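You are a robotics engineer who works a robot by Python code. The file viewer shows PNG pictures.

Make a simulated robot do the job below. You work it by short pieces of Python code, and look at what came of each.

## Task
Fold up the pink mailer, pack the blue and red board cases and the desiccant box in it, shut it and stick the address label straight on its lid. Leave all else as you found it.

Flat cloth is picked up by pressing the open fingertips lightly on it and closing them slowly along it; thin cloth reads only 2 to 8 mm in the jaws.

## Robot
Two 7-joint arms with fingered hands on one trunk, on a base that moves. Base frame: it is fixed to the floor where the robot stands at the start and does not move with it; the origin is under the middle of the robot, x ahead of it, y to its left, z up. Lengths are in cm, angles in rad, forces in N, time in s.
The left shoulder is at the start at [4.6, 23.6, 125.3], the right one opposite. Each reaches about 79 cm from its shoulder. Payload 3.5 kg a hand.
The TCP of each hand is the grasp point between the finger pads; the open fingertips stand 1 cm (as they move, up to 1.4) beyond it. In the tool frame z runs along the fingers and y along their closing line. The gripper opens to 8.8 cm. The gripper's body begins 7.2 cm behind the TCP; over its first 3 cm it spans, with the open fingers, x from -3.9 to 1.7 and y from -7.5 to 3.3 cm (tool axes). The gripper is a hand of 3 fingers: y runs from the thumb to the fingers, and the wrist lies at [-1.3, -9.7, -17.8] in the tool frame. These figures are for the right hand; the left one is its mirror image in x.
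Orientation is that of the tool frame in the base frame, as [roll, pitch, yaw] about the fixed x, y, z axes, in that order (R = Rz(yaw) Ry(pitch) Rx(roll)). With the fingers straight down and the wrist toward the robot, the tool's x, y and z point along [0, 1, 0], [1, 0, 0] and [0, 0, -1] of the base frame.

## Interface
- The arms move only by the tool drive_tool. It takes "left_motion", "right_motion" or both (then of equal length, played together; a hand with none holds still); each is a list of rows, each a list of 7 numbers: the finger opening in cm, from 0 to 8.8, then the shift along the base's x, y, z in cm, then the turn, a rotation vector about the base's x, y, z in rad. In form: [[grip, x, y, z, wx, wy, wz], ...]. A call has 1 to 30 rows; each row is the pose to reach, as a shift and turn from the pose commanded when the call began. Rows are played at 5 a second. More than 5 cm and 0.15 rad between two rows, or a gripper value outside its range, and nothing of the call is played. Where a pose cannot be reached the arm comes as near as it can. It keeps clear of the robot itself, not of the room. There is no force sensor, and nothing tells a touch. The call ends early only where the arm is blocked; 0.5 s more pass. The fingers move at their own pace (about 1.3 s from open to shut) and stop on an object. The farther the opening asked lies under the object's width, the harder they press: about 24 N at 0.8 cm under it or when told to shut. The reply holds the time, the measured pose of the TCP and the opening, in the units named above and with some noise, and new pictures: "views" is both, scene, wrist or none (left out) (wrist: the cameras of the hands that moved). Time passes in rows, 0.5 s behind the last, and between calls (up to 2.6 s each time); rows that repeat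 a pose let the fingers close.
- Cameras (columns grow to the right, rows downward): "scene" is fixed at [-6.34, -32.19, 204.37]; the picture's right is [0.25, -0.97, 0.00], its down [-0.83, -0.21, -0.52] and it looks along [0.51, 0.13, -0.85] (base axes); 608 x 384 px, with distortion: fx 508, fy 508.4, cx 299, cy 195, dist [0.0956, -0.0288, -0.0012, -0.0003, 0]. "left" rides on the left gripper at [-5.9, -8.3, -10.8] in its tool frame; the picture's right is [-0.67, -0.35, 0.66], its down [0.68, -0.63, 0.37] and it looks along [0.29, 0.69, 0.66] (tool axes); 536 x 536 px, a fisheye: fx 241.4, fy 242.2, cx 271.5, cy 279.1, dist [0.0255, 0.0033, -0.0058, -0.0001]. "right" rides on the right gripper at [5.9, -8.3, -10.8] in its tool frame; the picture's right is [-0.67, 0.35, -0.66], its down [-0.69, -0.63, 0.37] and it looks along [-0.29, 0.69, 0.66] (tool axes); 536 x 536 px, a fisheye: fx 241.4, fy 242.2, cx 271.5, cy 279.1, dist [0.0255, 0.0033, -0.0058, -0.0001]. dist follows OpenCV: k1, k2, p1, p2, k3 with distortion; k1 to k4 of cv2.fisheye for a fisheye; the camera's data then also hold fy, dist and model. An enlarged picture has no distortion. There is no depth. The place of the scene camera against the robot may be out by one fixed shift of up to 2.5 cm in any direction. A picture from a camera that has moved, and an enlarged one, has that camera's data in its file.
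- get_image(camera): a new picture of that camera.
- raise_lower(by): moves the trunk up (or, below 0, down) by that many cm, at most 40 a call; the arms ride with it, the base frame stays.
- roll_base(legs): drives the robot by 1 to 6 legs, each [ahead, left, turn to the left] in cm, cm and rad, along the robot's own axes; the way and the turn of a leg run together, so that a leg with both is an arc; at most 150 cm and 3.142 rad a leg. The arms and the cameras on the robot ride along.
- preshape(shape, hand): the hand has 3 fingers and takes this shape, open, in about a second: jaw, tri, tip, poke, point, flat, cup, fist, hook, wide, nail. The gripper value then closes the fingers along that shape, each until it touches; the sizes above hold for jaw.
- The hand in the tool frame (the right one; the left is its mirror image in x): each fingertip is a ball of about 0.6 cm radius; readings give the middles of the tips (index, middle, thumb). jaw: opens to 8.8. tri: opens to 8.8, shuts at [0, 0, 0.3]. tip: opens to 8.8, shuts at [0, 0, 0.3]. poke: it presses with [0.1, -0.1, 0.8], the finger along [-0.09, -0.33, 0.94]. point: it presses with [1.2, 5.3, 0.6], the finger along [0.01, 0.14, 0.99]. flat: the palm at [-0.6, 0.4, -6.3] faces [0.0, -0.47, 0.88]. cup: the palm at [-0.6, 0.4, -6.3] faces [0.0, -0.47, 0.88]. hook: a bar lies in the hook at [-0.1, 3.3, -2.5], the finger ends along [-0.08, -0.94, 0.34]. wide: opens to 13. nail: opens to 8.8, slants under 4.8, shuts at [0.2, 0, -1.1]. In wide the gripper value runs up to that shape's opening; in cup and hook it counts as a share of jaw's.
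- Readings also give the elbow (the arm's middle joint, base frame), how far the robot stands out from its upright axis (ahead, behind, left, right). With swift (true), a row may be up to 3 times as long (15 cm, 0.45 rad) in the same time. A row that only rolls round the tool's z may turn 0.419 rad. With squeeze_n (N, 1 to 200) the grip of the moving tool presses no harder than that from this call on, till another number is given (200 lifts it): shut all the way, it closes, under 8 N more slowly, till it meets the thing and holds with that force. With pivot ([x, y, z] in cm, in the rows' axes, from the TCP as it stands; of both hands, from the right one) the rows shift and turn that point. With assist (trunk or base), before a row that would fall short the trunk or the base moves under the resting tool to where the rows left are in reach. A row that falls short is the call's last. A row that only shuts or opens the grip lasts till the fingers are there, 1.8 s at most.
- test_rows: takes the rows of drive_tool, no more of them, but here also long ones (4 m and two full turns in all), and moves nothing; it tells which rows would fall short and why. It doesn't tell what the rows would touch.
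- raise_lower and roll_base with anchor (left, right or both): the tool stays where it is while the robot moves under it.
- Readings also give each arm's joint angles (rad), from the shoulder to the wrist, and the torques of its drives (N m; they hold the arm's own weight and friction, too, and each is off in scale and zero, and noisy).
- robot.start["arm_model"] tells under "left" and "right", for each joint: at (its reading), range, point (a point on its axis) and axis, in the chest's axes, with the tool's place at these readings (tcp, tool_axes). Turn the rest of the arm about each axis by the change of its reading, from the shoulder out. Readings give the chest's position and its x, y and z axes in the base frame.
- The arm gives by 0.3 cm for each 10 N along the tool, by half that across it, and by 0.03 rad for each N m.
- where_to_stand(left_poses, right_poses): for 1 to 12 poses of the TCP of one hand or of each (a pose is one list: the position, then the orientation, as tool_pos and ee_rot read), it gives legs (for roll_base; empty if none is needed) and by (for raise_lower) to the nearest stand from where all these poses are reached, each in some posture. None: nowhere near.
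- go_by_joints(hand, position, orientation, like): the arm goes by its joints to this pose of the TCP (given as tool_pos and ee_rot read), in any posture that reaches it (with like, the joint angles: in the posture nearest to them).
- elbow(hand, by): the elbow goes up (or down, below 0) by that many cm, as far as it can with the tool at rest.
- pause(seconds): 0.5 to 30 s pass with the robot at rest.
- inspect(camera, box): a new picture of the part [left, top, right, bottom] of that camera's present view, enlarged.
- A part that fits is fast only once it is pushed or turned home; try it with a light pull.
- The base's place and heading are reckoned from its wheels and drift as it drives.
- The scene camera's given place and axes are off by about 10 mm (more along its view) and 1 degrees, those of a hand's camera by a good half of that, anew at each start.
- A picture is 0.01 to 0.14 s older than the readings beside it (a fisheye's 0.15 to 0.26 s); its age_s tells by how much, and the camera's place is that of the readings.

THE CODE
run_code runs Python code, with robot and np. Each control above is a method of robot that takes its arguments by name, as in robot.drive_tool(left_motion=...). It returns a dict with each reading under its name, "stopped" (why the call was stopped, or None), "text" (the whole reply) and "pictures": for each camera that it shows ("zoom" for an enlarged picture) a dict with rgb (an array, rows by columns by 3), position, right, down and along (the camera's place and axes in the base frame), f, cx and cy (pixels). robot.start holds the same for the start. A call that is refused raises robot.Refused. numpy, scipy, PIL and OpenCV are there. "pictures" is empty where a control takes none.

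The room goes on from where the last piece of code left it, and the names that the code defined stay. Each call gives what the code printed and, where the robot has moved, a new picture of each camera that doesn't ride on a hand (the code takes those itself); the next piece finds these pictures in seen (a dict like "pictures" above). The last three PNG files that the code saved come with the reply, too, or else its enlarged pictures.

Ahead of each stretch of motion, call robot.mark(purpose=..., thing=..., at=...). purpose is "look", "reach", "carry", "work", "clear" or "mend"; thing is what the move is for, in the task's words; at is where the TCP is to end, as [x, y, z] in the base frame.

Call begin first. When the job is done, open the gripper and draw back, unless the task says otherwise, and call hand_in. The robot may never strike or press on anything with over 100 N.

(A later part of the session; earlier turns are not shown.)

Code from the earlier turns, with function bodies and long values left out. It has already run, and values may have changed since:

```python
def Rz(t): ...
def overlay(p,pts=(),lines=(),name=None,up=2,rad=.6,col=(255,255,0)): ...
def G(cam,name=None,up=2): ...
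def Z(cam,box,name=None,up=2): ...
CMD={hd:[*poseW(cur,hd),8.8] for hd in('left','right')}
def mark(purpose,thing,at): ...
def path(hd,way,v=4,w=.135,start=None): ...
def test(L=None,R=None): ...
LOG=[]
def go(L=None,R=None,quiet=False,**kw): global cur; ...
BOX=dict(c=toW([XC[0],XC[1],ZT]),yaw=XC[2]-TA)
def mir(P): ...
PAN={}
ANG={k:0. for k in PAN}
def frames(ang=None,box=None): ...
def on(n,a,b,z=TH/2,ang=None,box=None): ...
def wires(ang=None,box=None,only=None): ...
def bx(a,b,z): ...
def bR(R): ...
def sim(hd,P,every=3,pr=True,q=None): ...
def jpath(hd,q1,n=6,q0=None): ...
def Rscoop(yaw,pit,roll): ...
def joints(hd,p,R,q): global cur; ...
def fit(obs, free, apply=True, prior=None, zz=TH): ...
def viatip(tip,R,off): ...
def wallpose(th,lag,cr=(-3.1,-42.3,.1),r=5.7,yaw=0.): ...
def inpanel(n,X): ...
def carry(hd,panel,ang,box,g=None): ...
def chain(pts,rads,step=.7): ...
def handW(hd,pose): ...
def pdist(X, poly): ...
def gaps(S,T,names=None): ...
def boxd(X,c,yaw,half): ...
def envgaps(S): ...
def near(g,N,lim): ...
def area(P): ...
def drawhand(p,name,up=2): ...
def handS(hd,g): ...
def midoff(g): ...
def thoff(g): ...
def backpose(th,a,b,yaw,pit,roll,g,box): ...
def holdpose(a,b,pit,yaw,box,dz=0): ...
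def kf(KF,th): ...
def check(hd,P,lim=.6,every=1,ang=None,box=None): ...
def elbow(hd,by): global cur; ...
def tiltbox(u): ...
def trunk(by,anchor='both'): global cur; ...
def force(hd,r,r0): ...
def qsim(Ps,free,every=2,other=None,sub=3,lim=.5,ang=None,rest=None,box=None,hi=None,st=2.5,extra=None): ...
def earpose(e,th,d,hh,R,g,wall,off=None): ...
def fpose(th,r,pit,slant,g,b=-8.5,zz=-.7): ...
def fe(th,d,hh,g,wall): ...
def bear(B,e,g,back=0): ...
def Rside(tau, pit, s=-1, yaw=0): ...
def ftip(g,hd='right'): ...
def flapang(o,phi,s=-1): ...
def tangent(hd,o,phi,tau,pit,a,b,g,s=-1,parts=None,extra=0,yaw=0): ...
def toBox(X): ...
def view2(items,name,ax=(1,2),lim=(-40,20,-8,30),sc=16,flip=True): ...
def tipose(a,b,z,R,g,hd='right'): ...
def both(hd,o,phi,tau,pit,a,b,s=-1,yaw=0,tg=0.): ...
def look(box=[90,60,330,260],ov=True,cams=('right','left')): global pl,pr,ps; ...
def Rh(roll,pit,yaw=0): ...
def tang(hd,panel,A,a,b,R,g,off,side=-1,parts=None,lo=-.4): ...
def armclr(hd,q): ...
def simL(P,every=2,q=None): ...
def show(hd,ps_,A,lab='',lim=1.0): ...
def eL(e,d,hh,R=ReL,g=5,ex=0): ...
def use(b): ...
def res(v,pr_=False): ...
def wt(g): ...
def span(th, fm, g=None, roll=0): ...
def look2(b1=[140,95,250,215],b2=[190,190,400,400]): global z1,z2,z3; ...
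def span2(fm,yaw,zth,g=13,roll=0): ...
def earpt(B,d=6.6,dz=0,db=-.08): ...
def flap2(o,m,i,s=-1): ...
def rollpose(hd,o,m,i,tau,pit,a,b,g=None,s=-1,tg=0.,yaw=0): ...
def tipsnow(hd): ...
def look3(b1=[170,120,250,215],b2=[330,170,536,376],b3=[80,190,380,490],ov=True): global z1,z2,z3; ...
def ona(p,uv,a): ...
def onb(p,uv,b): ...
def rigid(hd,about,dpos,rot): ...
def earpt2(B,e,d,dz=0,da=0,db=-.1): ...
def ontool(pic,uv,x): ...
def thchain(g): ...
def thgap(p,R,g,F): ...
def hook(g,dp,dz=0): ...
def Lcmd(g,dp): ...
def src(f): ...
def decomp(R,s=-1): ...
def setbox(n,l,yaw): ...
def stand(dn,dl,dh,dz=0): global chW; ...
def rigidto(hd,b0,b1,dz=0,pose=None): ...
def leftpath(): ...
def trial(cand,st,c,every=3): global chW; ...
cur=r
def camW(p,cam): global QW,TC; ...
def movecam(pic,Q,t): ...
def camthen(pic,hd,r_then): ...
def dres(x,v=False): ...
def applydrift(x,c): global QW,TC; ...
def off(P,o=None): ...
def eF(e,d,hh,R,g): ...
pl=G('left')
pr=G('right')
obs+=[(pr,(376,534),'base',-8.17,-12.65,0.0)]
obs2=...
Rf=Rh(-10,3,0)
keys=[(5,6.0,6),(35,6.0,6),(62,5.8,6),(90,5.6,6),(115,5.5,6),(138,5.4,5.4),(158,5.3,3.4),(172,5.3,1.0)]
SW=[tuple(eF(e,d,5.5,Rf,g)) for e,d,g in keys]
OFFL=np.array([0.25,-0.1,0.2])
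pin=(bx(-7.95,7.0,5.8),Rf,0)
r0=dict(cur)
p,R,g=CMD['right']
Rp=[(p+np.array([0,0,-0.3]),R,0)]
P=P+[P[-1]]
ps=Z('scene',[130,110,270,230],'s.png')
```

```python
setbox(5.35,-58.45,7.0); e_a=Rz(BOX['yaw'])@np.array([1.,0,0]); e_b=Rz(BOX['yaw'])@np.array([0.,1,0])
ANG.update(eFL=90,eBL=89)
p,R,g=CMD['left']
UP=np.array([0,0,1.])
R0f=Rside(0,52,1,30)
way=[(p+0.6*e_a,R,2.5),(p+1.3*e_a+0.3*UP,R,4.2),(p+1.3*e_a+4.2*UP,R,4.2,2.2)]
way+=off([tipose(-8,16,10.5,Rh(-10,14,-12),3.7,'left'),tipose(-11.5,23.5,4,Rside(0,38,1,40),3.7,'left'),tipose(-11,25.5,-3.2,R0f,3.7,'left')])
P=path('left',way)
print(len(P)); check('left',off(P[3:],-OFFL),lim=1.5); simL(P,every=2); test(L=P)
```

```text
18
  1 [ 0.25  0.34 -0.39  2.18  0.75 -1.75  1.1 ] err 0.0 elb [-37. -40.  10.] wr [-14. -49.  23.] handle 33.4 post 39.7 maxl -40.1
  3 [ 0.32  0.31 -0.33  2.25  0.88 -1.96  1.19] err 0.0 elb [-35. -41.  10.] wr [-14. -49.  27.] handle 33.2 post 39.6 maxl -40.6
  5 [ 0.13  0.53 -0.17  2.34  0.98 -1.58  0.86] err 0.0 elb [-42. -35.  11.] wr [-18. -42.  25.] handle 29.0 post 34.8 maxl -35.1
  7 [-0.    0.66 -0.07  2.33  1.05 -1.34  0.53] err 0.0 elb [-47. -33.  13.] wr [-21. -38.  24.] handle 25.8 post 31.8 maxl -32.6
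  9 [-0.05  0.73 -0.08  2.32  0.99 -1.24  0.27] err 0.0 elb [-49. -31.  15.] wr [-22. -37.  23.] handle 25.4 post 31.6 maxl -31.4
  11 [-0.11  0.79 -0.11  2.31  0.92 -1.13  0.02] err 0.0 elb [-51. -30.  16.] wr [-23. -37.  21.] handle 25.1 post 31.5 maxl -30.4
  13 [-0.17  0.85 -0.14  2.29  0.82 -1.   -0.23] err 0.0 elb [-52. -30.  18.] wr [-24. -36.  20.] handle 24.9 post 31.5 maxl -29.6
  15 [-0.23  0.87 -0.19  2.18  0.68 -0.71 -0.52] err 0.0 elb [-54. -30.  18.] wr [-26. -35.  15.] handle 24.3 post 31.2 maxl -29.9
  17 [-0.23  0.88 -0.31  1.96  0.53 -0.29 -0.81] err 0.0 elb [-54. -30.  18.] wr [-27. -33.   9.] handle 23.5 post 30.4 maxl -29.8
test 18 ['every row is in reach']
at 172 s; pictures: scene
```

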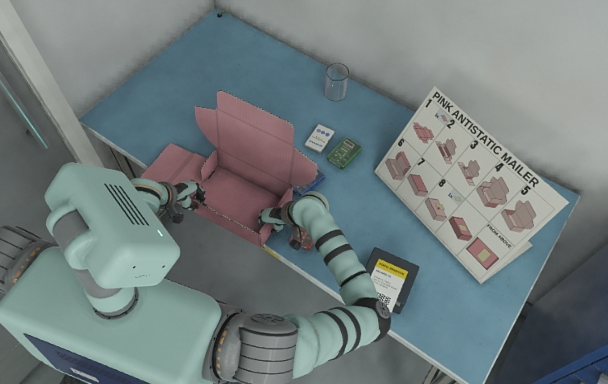

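```python
def contactn(hd,pose,A,panel):
    S,N=handW(hd,pose); T=frames(A)
    poly=PAN[panel]['poly']
    # dense samples of the panel
    aa=np.linspace(-7.6,7.6,77); bb=np.linspace(21.15,28.72,39)
    X=np.array([on(panel,a,b,0.0,ang=A) for a in aa[:30] for b in bb])
    d=np.linalg.norm(S[:,None,:3]-X[None],axis=2)-S[:,3:4]
    i,j=np.unravel_index(d.argmin(),d.shape)
    n=X[j]-S[i,:3]; n/=np.linalg.norm(n)
    return N[i],np.round(Rz(-BOX['yaw'])@n,2),np.round(inpanel(panel,X[j]) if False else [aa[j//39],bb[j%39]],1)
q0=np.array(cur['left_joint angles'])
def lift(pit,yaw,g,a=-4.6):
    K=[(0,0,pit,yaw,25.6,g),(12,2,pit,yaw,25.8,g),(28,5,pit-4,yaw,26.2,g),(45,10,pit-12,yaw*0.9,26.5,g),(62,15,30,yaw*0.6,26.6,g),(78,20,20,yaw*0.3,26.7,g),(90,22,12,0,26.7,g)]
    return K,[tuple(tangent('left',o,0,t,pt,a,b,gg,1,yaw=y)) for o,t,pt,y,b,gg in K]
for pit,yaw,g in [(52,30,3.7),(52,15,6),(48,15,6),(52,8,5)]:
    K,W=lift(pit,yaw,g)
    print(pit,yaw,g)
    for k,w in zip(K[:5],W):
        A=dict(ANG); A['oL']=k[0]
        print('   ',k[0],toBox(w[0]+w[1]@ftip(g,'left')),contactn('left',w,A,'iL'))
    way2=way[:4]+[tipose(-11.5,23.5,4,Rside(0,38,1,35),g,'left'),(W[0][0]-6*e_a+0.5*UP,W[0][1],g)]+W
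    P2=path('left',way2); qs=np.array(sim('left',P2,pr=False))
    print('  max q6',qs[:,5].max().round(2),'q5',qs[::3,4].round(1),[armclr('left',q) for q in qs[-14::4]])
```

```text
52 30 3.7
    0 [-4.6  25.6  -5.67] (np.str_('middle'), array([ 0.5 , -0.01,  0.87]), array([-7.6, 22.9]))
    12 [-4.6  26.77 -3.06] (np.str_('middle'), array([ 0.63, -0.17,  0.76]), array([-7.6, 24.3]))
    28 [-4.6  27.61  0.83] (np.str_('middle'), array([ 0.91, -0.1 ,  0.4 ]), array([-7.6, 26.9]))
    45 [-4.6  26.02  6.34] (np.str_('middle'), array([-0.08, -1.  , -0.01]), array([-7.4, 28.7]))
    62 [-4.6  21.83 11.05] (np.str_('index'), array([ 0.15, -0.98, -0.14]), array([-7.6, 28.7]))
  max q6 -0.17 q5 [0.7 0.9 1.1 1.  1.  0.9 0.6 0.7 1.3 2.2 2.4] ['handle 22.1 post 28.0 maxl -30.4', 'handle 15.9 post 22.4 maxl -23.1', 'handle 13.3 post 19.1 maxl -20.6', 'handle 12.9 post 18.3 maxl -21.5']
52 15 6
    0 [-4.6  25.6  -4.74] (np.str_('middle'), array([ 0.47, -0.04,  0.88]), array([-7.6, 24.9]))
    12 [-4.6  26.51 -1.86] (np.str_('middle'), array([ 0.52, -0.18,  0.84]), array([-7.6, 26.1]))
    28 [-4.6  26.82  2.32] (np.str_('middle'), array([ 0.8 , -0.37,  0.47]), array([-7.6, 28.1]))
    45 [-4.6  24.66  7.69] (np.str_('middle'), array([-0.1 , -0.97,  0.21]), array([-6.6, 28.7]))
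    62 [-4.6  20.74 11.63] (np.str_('index'), array([ 0.05, -0.87,  0.49]), array([-7.2, 28.7]))
  max q6 0.93 q5 [0.7 0.9 1.1 1.  1.  0.9 1.1 1.  0.9 0.4 0.1] ['handle 18.4 post 25.2 maxl -21.5', 'handle 12.5 post 19.4 maxl -20.4', 'handle 11.1 post 17.0 maxl -20.4', 'handle 12.2 post 17.4 maxl -23.1']
48 15 6
    0 [-4.6  25.6  -5.34] (np.str_('middle'), array([0.64, 0.09, 0.77]), array([-7.6, 25.1]))
    12 [-4.6  26.62 -2.36] (np.str_('middle'), array([ 0.71, -0.2 ,  0.68]), array([-7.6, 26.3]))
    28 [-4.6  27.02  1.95] (np.str_('middle'), array([ 0.44, -0.52,  0.73]), array([-7.6, 28.3]))
    45 [-4.6  24.6   7.76] (np.str_('middle'), array([ 0.09, -1.  , -0.02]), array([-6.2, 28.7]))
    62 [-4.6  20.74 11.63] (np.str_('index'), array([ 0.05, -0.87,  0.49]), array([-7.2, 28.7]))
  max q6 0.94 q5 [0.7 0.9 1.1 1.  1.  0.9 1.1 0.9 0.7 0.3 0.1] ['handle 17.6 post 24.4 maxl -21.1', 'handle 11.7 post 18.5 maxl -20.3', 'handle 10.9 post 16.6 maxl -20.7', 'handle 12.4 post 17.4 maxl -23.4']
52 8 5
    0 [-4.6  25.6  -4.77] (np.str_('middle'), array([ 0.44, -0.06,  0.9 ]), array([-7.6, 24.9]))
    12 [-4.6  26.52 -1.89] (np.str_('middle'), array([ 0.48, -0.22,  0.85]), array([-7.6, 26.1]))
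    28 [-4.6  26.87  2.24] (np.str_('middle'), array([ 0.73, -0.24,  0.64]), array([-7.6, 28.3]))
    45 [-4.6  24.77  7.59] (np.str_('middle'), array([ 0.04, -0.96,  0.28]), array([-6.4, 28.7]))
    62 [-4.6  20.85 11.57] (np.str_('index'), array([-0.03, -0.87,  0.48]), array([-7.2, 28.7]))
  max q6 0.92 q5 [0.7 0.9 1.1 1.  1.  0.9 1.2 0.7 0.6 0.3 0.1] ['handle 16.5 post 23.2 maxl -20.7', 'handle 10.6 post 17.3 maxl -20.4', 'handle 10.2 post 15.6 maxl -20.7', 'handle 12.4 post 17.6 maxl -23.3']
at 172 s; pictures: none, as the robot has not moved
```

```python
def lift(a=-4.8):
    K=[(0,0,54,10,25.0,5),(12,2,54,9,25.0,5),(28,5,54,7,25.0,5),(45,10,51,4,25.3,5),(62,15,43,0,25.8,4.5),(78,20,29,0,26.3,4),(90,22,16,0,26.6,3.7)]
    return K,[tuple(tangent('left',o,0,t,pt,a,b,gg,1,yaw=y)) for o,t,pt,y,b,gg in K]
K,W=lift()
for k,w in zip(K,W):
    A=dict(ANG); A['oL']=k[0]
    print('   ',k[0],toBox(w[0]+w[1]@ftip(w[2],'left')),contactn('left',w,A,'iL')); check('left',[w],ang=A,lim=2.0)
ROLL=[tipose(-4.5,b,z,Rside(t,pt,1),3.7,'left') for b,z,t,pt in [(10.6,13.2,22,10),(8.7,11.1,23,6),(8.7,8.8,23,3),(8.7,6.5,15,2),(8.7,4.3,7,2)]]
way2=way[:3]+off([tipose(-8,16,10.5,Rh(-10,14,-12),4.5,'left'),tipose(-11.5,23,4,Rside(0,40,1,30),5,'left'),(W[0][0]-5.5*e_a+1.5*UP,W[0][1],5)])
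P=path('left',way2); P2=path('left',off(W+ROLL),start=P[-1])
print(len(P),len(P2)); check('left',off(P[3:],-OFFL),lim=1.5); simL(P+P2,every=2)
```

```text
0 [-4.8  25.   -4.44] (np.str_('middle'), array([0.76, 0.1 , 0.64]), array([-7.6, 24.3]))
   left 0 iL/middle 0.0 
    12 [-4.8  25.67 -1.73] (np.str_('middle'), array([ 0.81, -0.03,  0.59]), array([-7.6, 25.3]))
   left 0 iL/middle 0.0 
    28 [-4.8  25.45  2.34] (np.str_('middle'), array([ 0.36, -0.46,  0.81]), array([-7.6, 26.3]))
   left 0 iL/middle 0.0 
    45 [-4.8  23.92  6.74] (np.str_('middle'), array([ 0.17, -0.74,  0.65]), array([-7.6, 27.9]))
   left 0 iL/middle 0.0 
    62 [-4.8  20.66 10.76] (np.str_('middle'), array([-0.01, -0.94,  0.35]), array([-6.4, 28.5]))
   left 0 iL/middle 0.0 
    78 [-4.8  16.6  13.26] (np.str_('index'), array([-0.11, -0.98,  0.19]), array([-7.4, 28.7]))
   left 0 iL/index 0.0 
    90 [-4.8  13.42 14.1 ] (np.str_('index'), array([ 0.04, -1.  ,  0.05]), array([-6. , 27.9]))
   left 0 iL/index 0.0 
20 19
  1 [ 0.25  0.34 -0.39  2.18  0.75 -1.75  1.1 ] err 0.0 elb [-37. -40.  10.] wr [-14. -49.  23.] handle 33.4 post 39.7 maxl -40.1
  3 [ 0.32  0.31 -0.33  2.25  0.88 -1.96  1.19] err 0.0 elb [-35. -41.  10.] wr [-14. -49.  27.] handle 33.2 post 39.6 maxl -40.6
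  5 [ 0.12  0.53 -0.17  2.35  0.97 -1.58  0.86] err 0.0 elb [-43. -35.  11.] wr [-19. -42.  25.] handle 29.1 post 34.9 maxl -35.1
  7 [-0.02  0.66 -0.06  2.34  1.06 -1.31  0.5 ] err 0.0 elb [-48. -33.  14.] wr [-21. -38.  24.] handle 25.7 post 31.8 maxl -32.6
  9 [-0.07  0.74 -0.07  2.32  1.04 -1.19  0.21] err 0.0 elb [-49. -31.  15.] wr [-22. -37.  23.] handle 24.8 post 31.1 maxl -31.2
  11 [-0.12  0.81 -0.08  2.29  1.02 -1.05 -0.08] err 0.0 elb [-51. -30.  17.] wr [-23. -36.  21.] handle 24.1 post 30.5 maxl -30.0
  13 [-0.17  0.89 -0.1   2.26  1.   -0.91 -0.38] err 0.0 elb [-52. -29.  19.] wr [-24. -34.  20.] handle 23.4 post 30.1 maxl -28.8
  15 [-0.22  0.97 -0.14  2.22  0.96 -0.75 -0.67] err 0.0 elb [-54. -28.  21.] wr [-25. -33.  18.] handle 22.7 post 29.7 maxl -27.6
  17 [-0.15  1.14 -0.36  2.02  1.14 -0.29 -1.17] err 0.0 elb [-52. -25.  24.] wr [-26. -30.  13.] handle 20.0 post 27.2 maxl -24.8
  19 [ 0.4   1.39 -1.22  1.8   0.95  0.39 -1.26] err 0.0 elb [-43. -21.  30.] wr [-25. -27.   8.] handle 17.5 post 24.5 maxl -20.8
  21 [ 0.59  1.27 -1.33  1.61  0.86  0.38 -1.09] err 0.0 elb [-38. -22.  28.] wr [-20. -26.   7.] handle 14.7 post 20.6 maxl -21.5
  23 [ 0.76  1.43 -1.47  1.73  0.72  0.5  -0.87] err 0.0 elb [-38. -20.  34.] wr [-20. -24.  12.] handle 11.7 post 18.6 maxl -20.2
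  25 [ 0.93  1.51 -1.59  1.79  0.57  0.56 -0.62] err 0.0 elb [-38. -20.  37.] wr [-19. -23.  16.] handle 10.9 post 17.6 maxl -20.0
  27 [ 1.21  1.52 -1.79  1.84  0.32  0.6  -0.21] err 0.0 elb [-36. -20.  41.] wr [-16. -24.  21.] handle 11.3 post 17.0 maxl -20.3
  29 [ 1.49  1.45 -1.98  1.83  0.12  0.67  0.23] err 0.0 elb [-33. -21.  43.] wr [-12. -26.  24.] handle 12.3 post 17.9 maxl -21.3
  31 [ 1.65  1.32 -2.11  1.76  0.01  0.8   0.5 ] err 0.0 elb [-28. -23.  45.] wr [ -7. -28.  26.] handle 13.1 post 18.8 maxl -23.1
  33 [ 1.63  1.11 -2.12  1.64  0.02  0.87  0.6 ] err 0.0 elb [-23. -26.  43.] wr [ -3. -32.  23.] handle 14.7 post 20.7 maxl -25.8
  35 [ 1.62  1.02 -2.17  1.55 -0.01  0.87  0.64] err 0.0 elb [-21. -27.  42.] wr [ -2. -33.  21.] handle 15.4 post 21.3 maxl -27.2
  37 [ 1.68  0.95 -2.25  1.57 -0.02  0.74  0.75] err 0.0 elb [-19. -29.  43.] wr [ -2. -35.  21.] handle 16.4 post 22.5 maxl -28.8
  38 [ 1.71  0.91 -2.29  1.58 -0.02  0.67  0.8 ] err 0.0 elb [-19. -30.  43.] wr [ -2. -36.  21.] handle 17.2 post 23.1 maxl -29.7
at 172 s; pictures: none, as the robot has not moved
```

```python
def lift(a=-4.8,t0=-16,y0=6):
    K=[(0,t0,53,y0,25.2,5),(12,t0+1,53,y0,25.2,5),(28,t0+6,52,y0,25.0,5),(45,0,47,y0*0.7,25.1,5),(62,11,37,y0*0.3,25.7,4.5),(78,19,25,0,26.3,4),(90,22,15,0,26.6,3.7)]
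    return K,[tuple(tangent('left',o,0,t,pt,a,b,gg,1,yaw=y)) for o,t,pt,y,b,gg in K]
K,W=lift()
for k,w in zip(K,W):
    A=dict(ANG); A['oL']=k[0]
    print('   ',k[0],toBox(w[0]+w[1]@ftip(w[2],'left')),contactn('left',w,A,'iL')); check('left',[w],ang=A,lim=2.0)
way2=way[:3]+off([tipose(-8,16,10.5,Rh(-4,12,-25),4.5,'left'),tipose(-11.5,23,4,Rside(-16,38,1,22),5,'left'),(W[0][0]-5.5*e_a+1.5*UP,W[0][1],5)])
P=path('left',way2); P2=path('left',off(W+ROLL),start=P[-1])
print(len(P),len(P2)); check('left',off(P[3:],-OFFL),lim=1.5); simL(P+P2,every=2)
```

```text
0 [-4.8  25.2  -4.44] (np.str_('middle'), array([ 0.62, -0.1 ,  0.78]), array([-7.6, 23.5]))
   left 0 mL/middle 1.6 iL/middle 0.0 
    12 [-4.8  25.91 -1.93] (np.str_('middle'), array([ 0.64, -0.13,  0.75]), array([-7.6, 24.5]))
   left 0 iL/middle 0.0 
    28 [-4.8  25.78  1.73] (np.str_('middle'), array([ 0.63, -0.42,  0.66]), array([-7.6, 25.7]))
   left 0 iL/middle 0.0 
    45 [-4.8  24.37  6.  ] (np.str_('middle'), array([ 0.32, -0.61,  0.73]), array([-7.6, 27.9]))
   left 0 iL/middle 0.0 
    62 [-4.8  20.9  10.52] (np.str_('middle'), array([ 0.02, -1.  ,  0.06]), array([-6.4, 28.7]))
   left 0 iL/middle 0.0 
    78 [-4.8  16.6  13.26] (np.str_('index'), array([-0.08, -1.  , -0.03]), array([-7.2, 28.7]))
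   left 0 iL/index 0.0 
    90 [-4.8  13.39 14.1 ] (np.str_('index'), array([ 0.01, -1.  ,  0.02]), array([-6. , 27.9]))
   left 0 iL/index 0.0 
21 19
  1 [ 0.25  0.34 -0.39  2.18  0.75 -1.75  1.1 ] err 0.0 elb [-37. -40.  10.] wr [-14. -49.  23.] handle 33.4 post 39.7 maxl -40.1
  3 [ 0.32  0.31 -0.33  2.25  0.88 -1.96  1.19] err 0.0 elb [-35. -41.  10.] wr [-14. -49.  27.] handle 33.2 post 39.6 maxl -40.6
  5 [ 0.2   0.53 -0.21  2.31  1.04 -1.67  0.84] err 0.0 elb [-40. -35.  12.] wr [-17. -43.  26.] handle 29.0 post 35.1 maxl -34.9
  7 [ 0.06  0.7  -0.04  2.28  1.27 -1.39  0.4 ] err 0.0 elb [-45. -31.  14.] wr [-19. -36.  25.] handle 24.0 post 29.8 maxl -31.1
  9 [ 0.05  0.76 -0.06  2.27  1.28 -1.38  0.16] err 0.0 elb [-46. -30.  16.] wr [-20. -36.  25.] handle 23.4 post 29.2 maxl -29.8
  11 [ 0.03  0.82 -0.08  2.26  1.26 -1.36 -0.08] err 0.0 elb [-47. -29.  17.] wr [-20. -35.  24.] handle 23.1 post 29.0 maxl -28.9
  13 [-0.    0.86 -0.1   2.26  1.22 -1.32 -0.32] err 0.0 elb [-48. -28.  17.] wr [-21. -35.  24.] handle 23.0 post 29.0 maxl -28.3
  15 [-0.05  0.9  -0.12  2.26  1.15 -1.27 -0.56] err 0.0 elb [-49. -28.  18.] wr [-22. -35.  22.] handle 22.9 post 29.2 maxl -27.9
  17 [-0.11  0.91 -0.14  2.18  1.1  -1.07 -0.92] err 0.0 elb [-51. -28.  19.] wr [-23. -33.  19.] handle 21.8 post 28.4 maxl -28.2
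  19 [-0.14  0.94 -0.2   2.01  1.21 -0.73 -1.44] err 0.0 elb [-52. -28.  19.] wr [-23. -30.  14.] handle 19.4 post 26.3 maxl -27.9
  21 [-0.02  0.94 -0.32  1.81  1.4  -0.6  -1.78] err 0.0 elb [-48. -27.  19.] wr [-21. -29.  11.] handle 16.8 post 23.3 maxl -27.2
  23 [ 0.07  0.96 -0.32  1.77  1.48 -0.64 -1.78] err 0.0 elb [-46. -26.  19.] wr [-18. -27.  13.] handle 14.7 post 20.9 maxl -26.4
  25 [ 0.09  1.06 -0.26  1.83  1.79 -0.72 -1.74] err 0.0 elb [-46. -24.  22.] wr [-18. -25.  17.] handle 12.8 post 19.1 maxl -24.5
  27 [ 0.17  1.13 -0.26  1.83  2.07 -0.86 -1.62] err 0.0 elb [-44. -23.  24.] wr [-16. -25.  21.] handle 11.9 post 17.5 maxl -23.3
  29 [ 0.34  1.15 -0.35  1.81  2.29 -1.02 -1.42] err 0.0 elb [-41. -22.  26.] wr [-12. -25.  24.] handle 12.3 post 17.2 maxl -22.5
  31 [ 0.51  1.13 -0.48  1.76  2.42 -1.15 -1.23] err 0.0 elb [-37. -23.  26.] wr [ -9. -27.  25.] handle 13.2 post 18.4 maxl -22.5
  33 [ 0.68  1.05 -0.63  1.69  2.45 -1.23 -1.06] err 0.0 elb [-33. -24.  26.] wr [ -5. -31.  25.] handle 14.8 post 20.5 maxl -23.7
  35 [ 0.72  0.93 -0.72  1.54  2.48 -1.31 -1.06] err 0.0 elb [-30. -26.  24.] wr [ -3. -32.  21.] handle 15.9 post 21.4 maxl -25.7
  37 [ 0.77  0.93 -0.8   1.56  2.34 -1.29 -0.98] err 0.0 elb [-29. -26.  25.] wr [ -2. -34.  21.] handle 16.4 post 22.3 maxl -25.8
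  39 [ 0.81  0.93 -0.88  1.58  2.19 -1.26 -0.88] err 0.0 elb [-28. -26.  25.] wr [ -2. -36.  21.] handle 16.9 post 23.1 maxl -26.0
at 172 s; pictures: none, as the robot has not moved
```

```python
r0=dict(cur)
test(L=P)
mark('reach','pink mailer: left side flap',P[-1][0])
go(L=P)
ps=Z('scene',[130,110,310,250]); pl=G('left'); pr=G('right')
overlay(ps,lines=wires(),name='s.png'); overlay(pl,lines=wires(),name='l.png'); overlay(pr,lines=wires(),name='r.png')
```

```text
test 21 ['every row is in reach']
  msg ["left joints allow a turn about the tool's z of: [4.712, -1.92]"]
t 176.4
  left W [ -9.71 -32.66  -0.35] err [-0.5  -0.85  1.92] [-2.2 -1.9 -0.7] open 5.15 elb [-52. -28.  20.] 
     q [-0.145, 0.93, -0.194, 1.925, 1.485, -0.648, -1.831] tq [-6.09, 8.2, -3.11, -11.33, -3.39, -3.3, -0.06]
  right W [  2.62 -71.23   2.25] err [-0.87  0.16  1.34] [-0.6 -3.5  0.8] open 1.05 elb [  -7. -106.   19.] 
     q [0.698, 0.679, -0.778, 1.738, 1.614, -1.281, -0.333] tq [1.18, 18.24, 1.44, -6.44, -2.81, -1.88, 0.71]
at 176 s; pictures: scene, s.png, l.png, r.png
```

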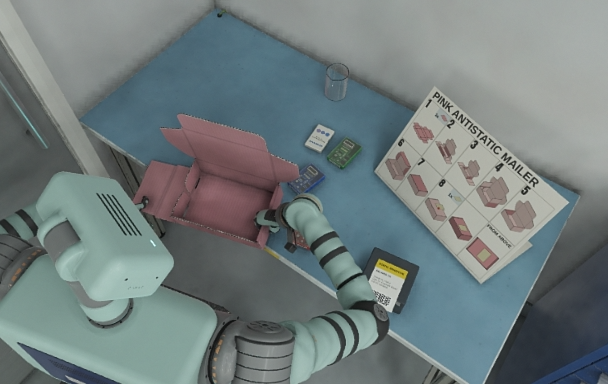

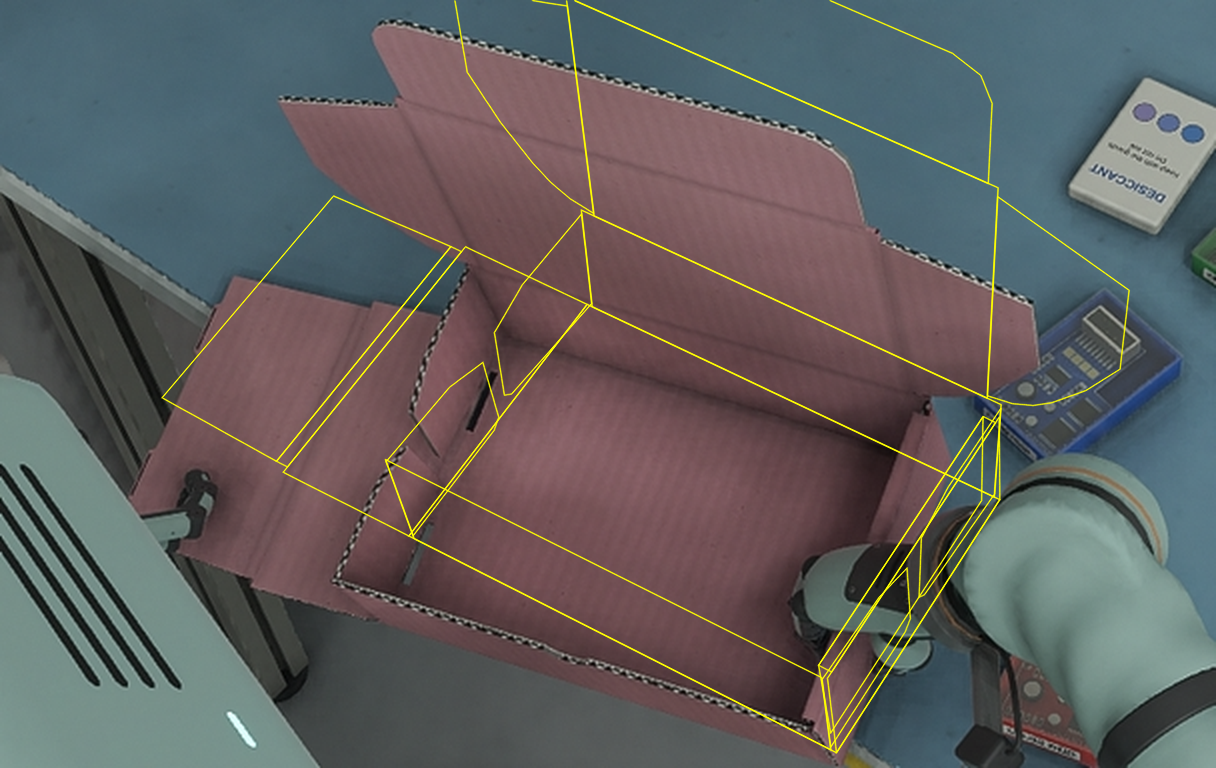

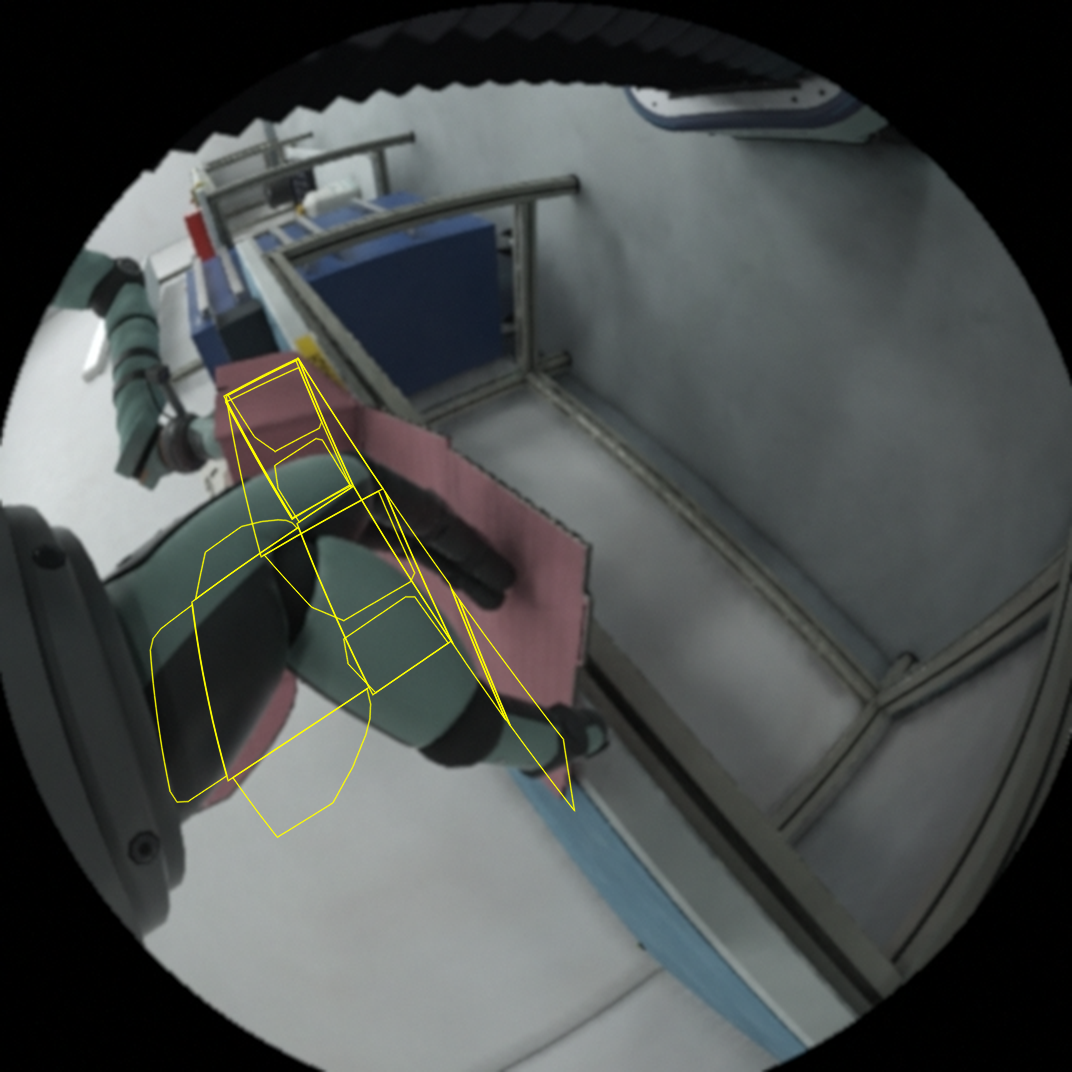

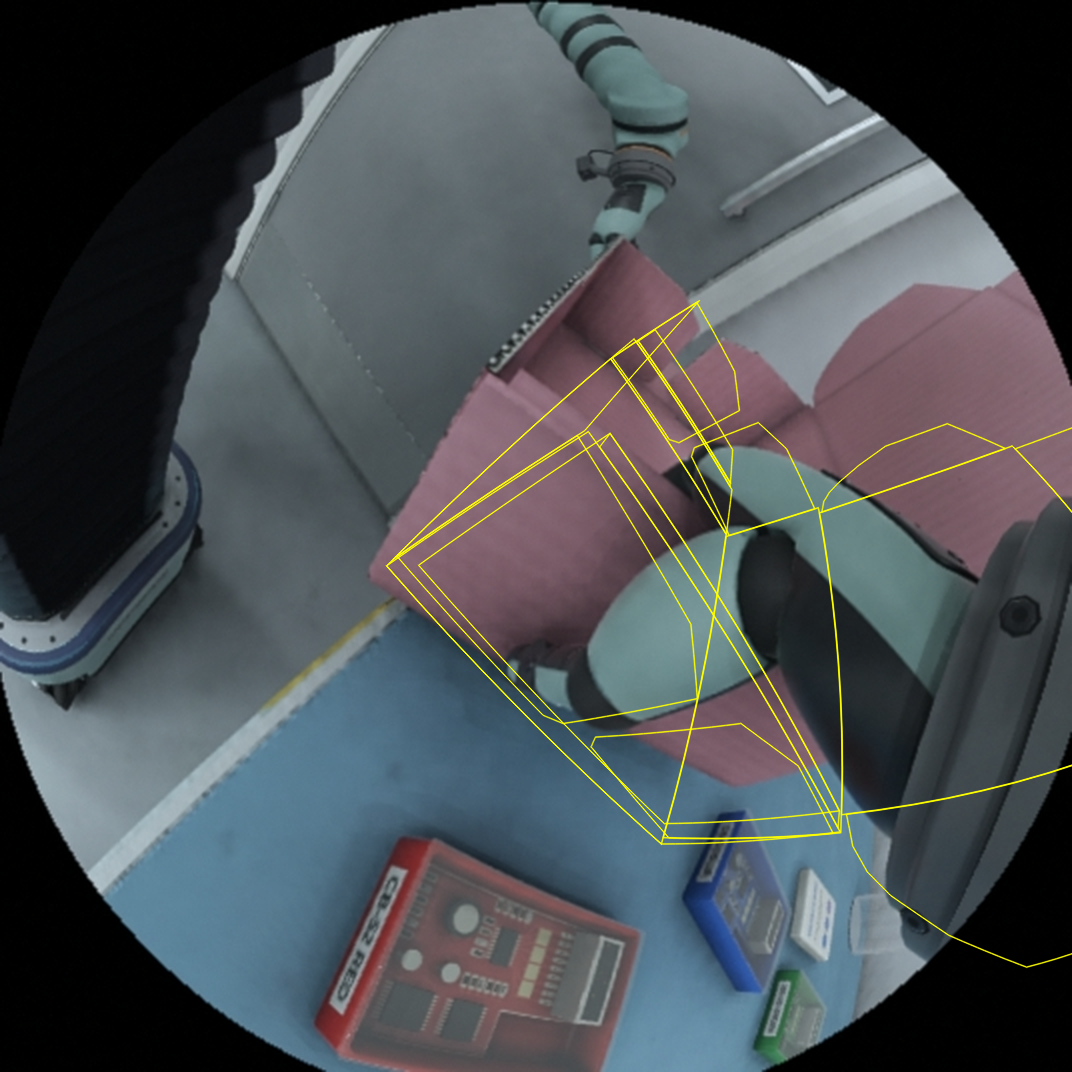

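```python
print('left',force('left',cur,LOG[-4]),'right',force('right',cur,LOG[-2]))
obs=[(ps,(234,276),'iL',7.52,28.72,0.2),(ps,(374,302),'oL',8.17,20.45,0.2),(ps,(250,585),'oL',-8.17,20.45,0.2),(ps,(493,373),'base',5.95,11.95,0.2),(ps,(470,431),'base',2.65,11.95,0.2),(ps,(407,583),'base',-5.95,11.95,0.2),
(ps,(335,581),'F',-15.8,12.28,0.1),(ps,(812,727),'F',-15.8,-12.28,0.1),(ps,(279,99),'wL',28.55,18.33,0.1),(ps,(1033,301),'wR',28.55,-18.33,0.1),(ps,(412,416),'eBL',14.05,20.05,0.1),
(pr,(369,574),'base',-8.17,-12.65,0.0),(pr,(735,785),'base',8.17,-12.65,0.0),(pr,(484,372),'oR',-8.17,-20.4,0.0),(pr,(627,239),'F',-15.8,12.28,0.1),(pr,(918,284),'wL',22.75,18.33,0.1),
(pl,(587,546),'iL',-7.52,28.72,0.1),(pl,(447,438),'oL',-8.17,20.45,0.1),(pl,(362,405),'base',-8.17,12.6,0.1)]
BOX.update(pitch=-0.1); setbox(2,-59,16)
fit(obs,['n','l','z','yaw','roll','pitch','B','F','eBL','oL','lid','iL'])
print(BOX,{k:round(float(v),1) for k,v in ANG.items()})
overlay(ps,lines=wires(),name='s.png'); overlay(pl,lines=wires(),name='l.png'); overlay(pr,lines=wires(),name='r.png')
print(tipsnow('right'),tipsnow('left'))
```

```text
left [ 16.38 -19.95  24.77] right [-12.81  22.29   3.06]
{'n': 2.5, 'l': -58.6, 'z': 1.7, 'yaw': 17.1, 'roll': -1.6, 'pitch': -14.2, 'B': 85.9, 'F': 90.9, 'eBL': 89.4, 'oL': -10.8, 'lid': -1.6, 'iL': 9.3}
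res [0.26 0.14 0.17 0.1  0.09 0.09 0.08 0.28 0.26 0.25 0.09 0.37 0.36 0.21 0.64 5.17 0.28 0.2  0.08]
{'c': array([  2.55, -58.55,   1.68]), 'yaw': np.float64(0.2989418279753119), 'pitch': np.float64(-0.24760509016973545), 'roll': np.float64(-0.02743602567496578)} {'base': 0.0, 'F': 90.9, 'B': 85.9, 'lid': -1.6, 'tuck': 0.0, 'eBL': 89.4, 'eFL': 90.0, 'wL': 0.0, 'oL': -10.8, 'mL': 0.0, 'iL': 9.3, 'eBR': 90.0, 'eFR': 90.0, 'wR': 0.0, 'oR': 90.0, 'mR': 88.0, 'iR': 92.0}
[[  3.22 -70.55   0.8 ]
 [  4.37 -70.2    0.8 ]
 [  4.12 -72.02   0.8 ]] [[ -8.02 -34.99  -3.  ]
 [ -7.3  -34.92  -2.4 ]
 [ -9.5  -28.8   -1.4 ]]
at 176 s; pictures: scene, s.png, l.png, r.png
```

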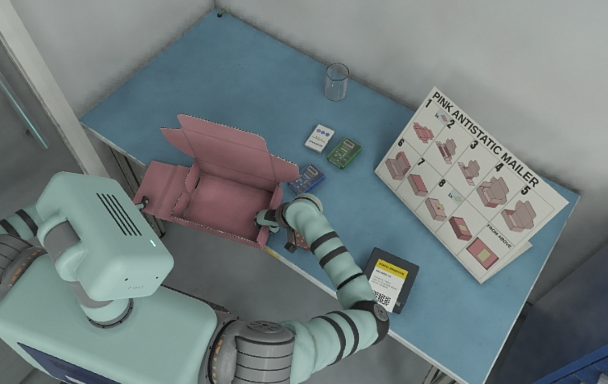

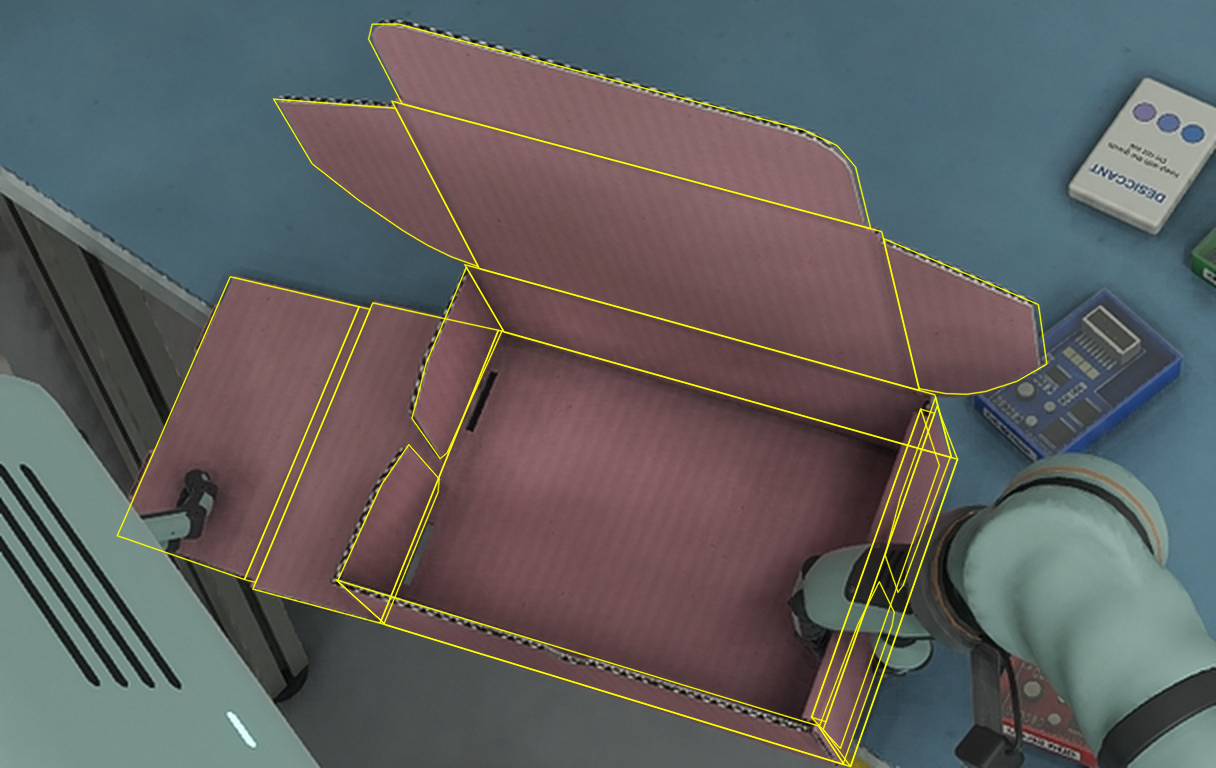

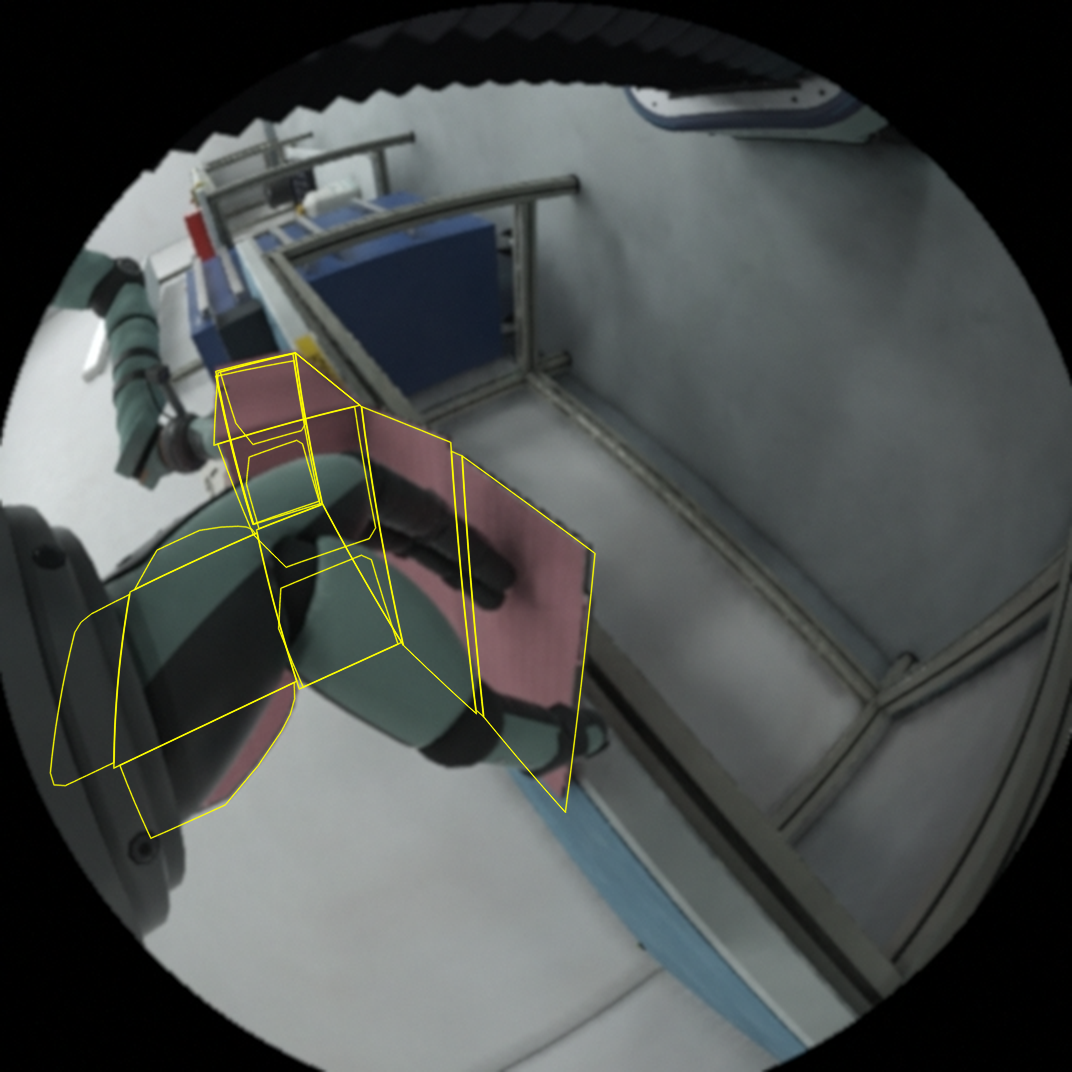

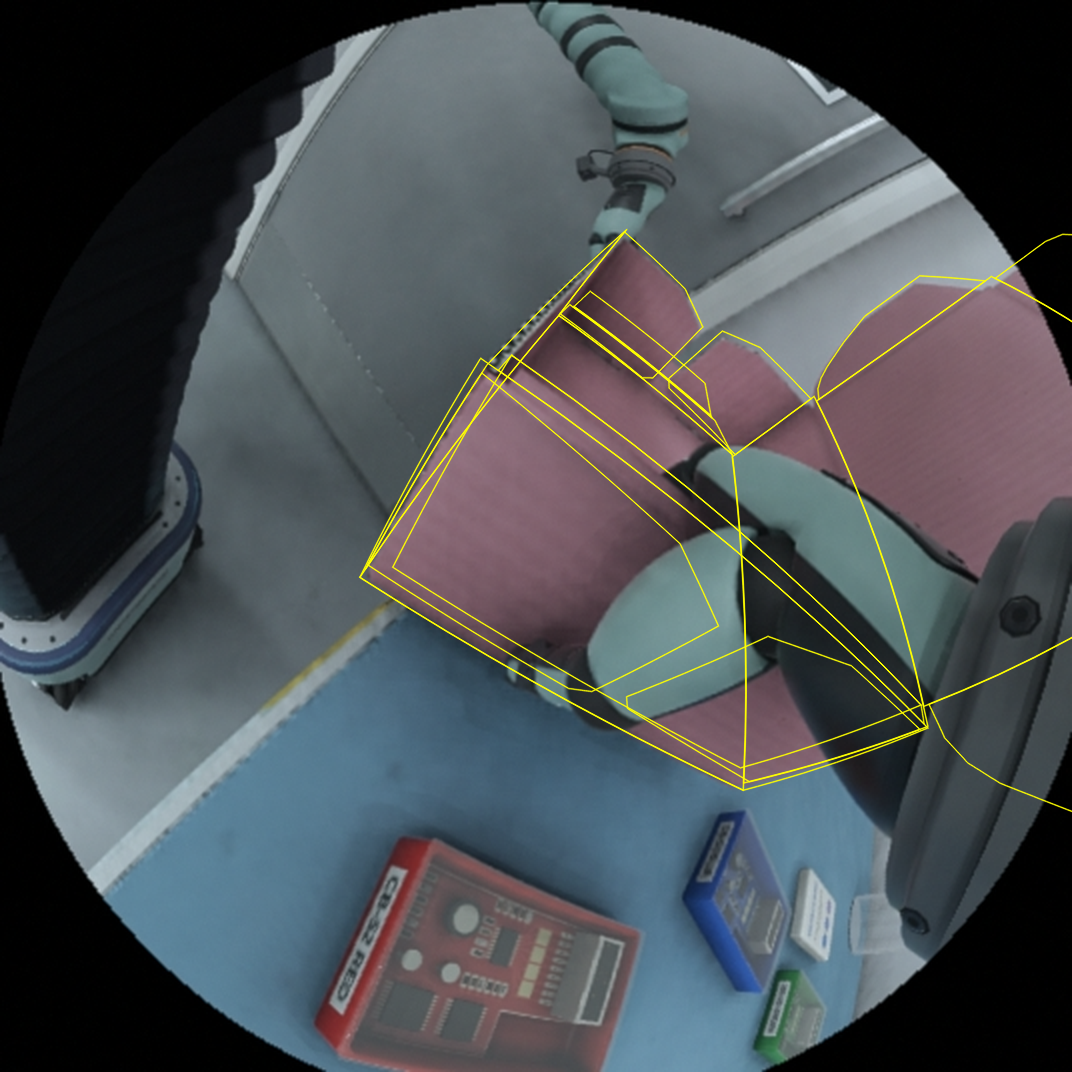

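```python
p,R,g=CMD['left']
p1=p+np.array([-0.3,-0.5,7.0])
mark('mend','pink mailer',p1)
go(L=[(p+(p1-p)*u,R,g) for u in (0.2,0.4,0.6,0.8,1)])
print(force('right',cur,LOG[-3]))
ps=Z('scene',[130,110,310,250],'s.png'); pl=G('left','l.png'); pr=G('right','r.png')
```

```text
msg ["left joints allow a turn about the tool's z of: [4.712, -2.269]"]
t 177.9
  left W [ -9.15 -32.45   4.78] err [ 0.36 -0.14  0.05] [-0.2  0.1 -0. ] open 4.98 elb [-52. -26.  22.] 
     q [-0.173, 1.026, -0.091, 2.107, 1.381, -0.768, -1.529] tq [3.74, 7.56, 3.94, 2.56, 0.02, 0.32, -0.01]
  right W [  3.49 -71.23   1.24] err [-0.    0.16  0.33] [-0.2  0.1  0.2] open 1.09 elb [  -8. -106.   19.] 
     q [0.689, 0.681, -0.764, 1.703, 1.679, -1.283, -0.36] tq [5.75, 8.48, 2.86, 0.71, -0.98, -0.51, -0.4]
[-5.18  7.65 -6.73]
at 178 s; pictures: scene, s.png, l.png, r.png
```

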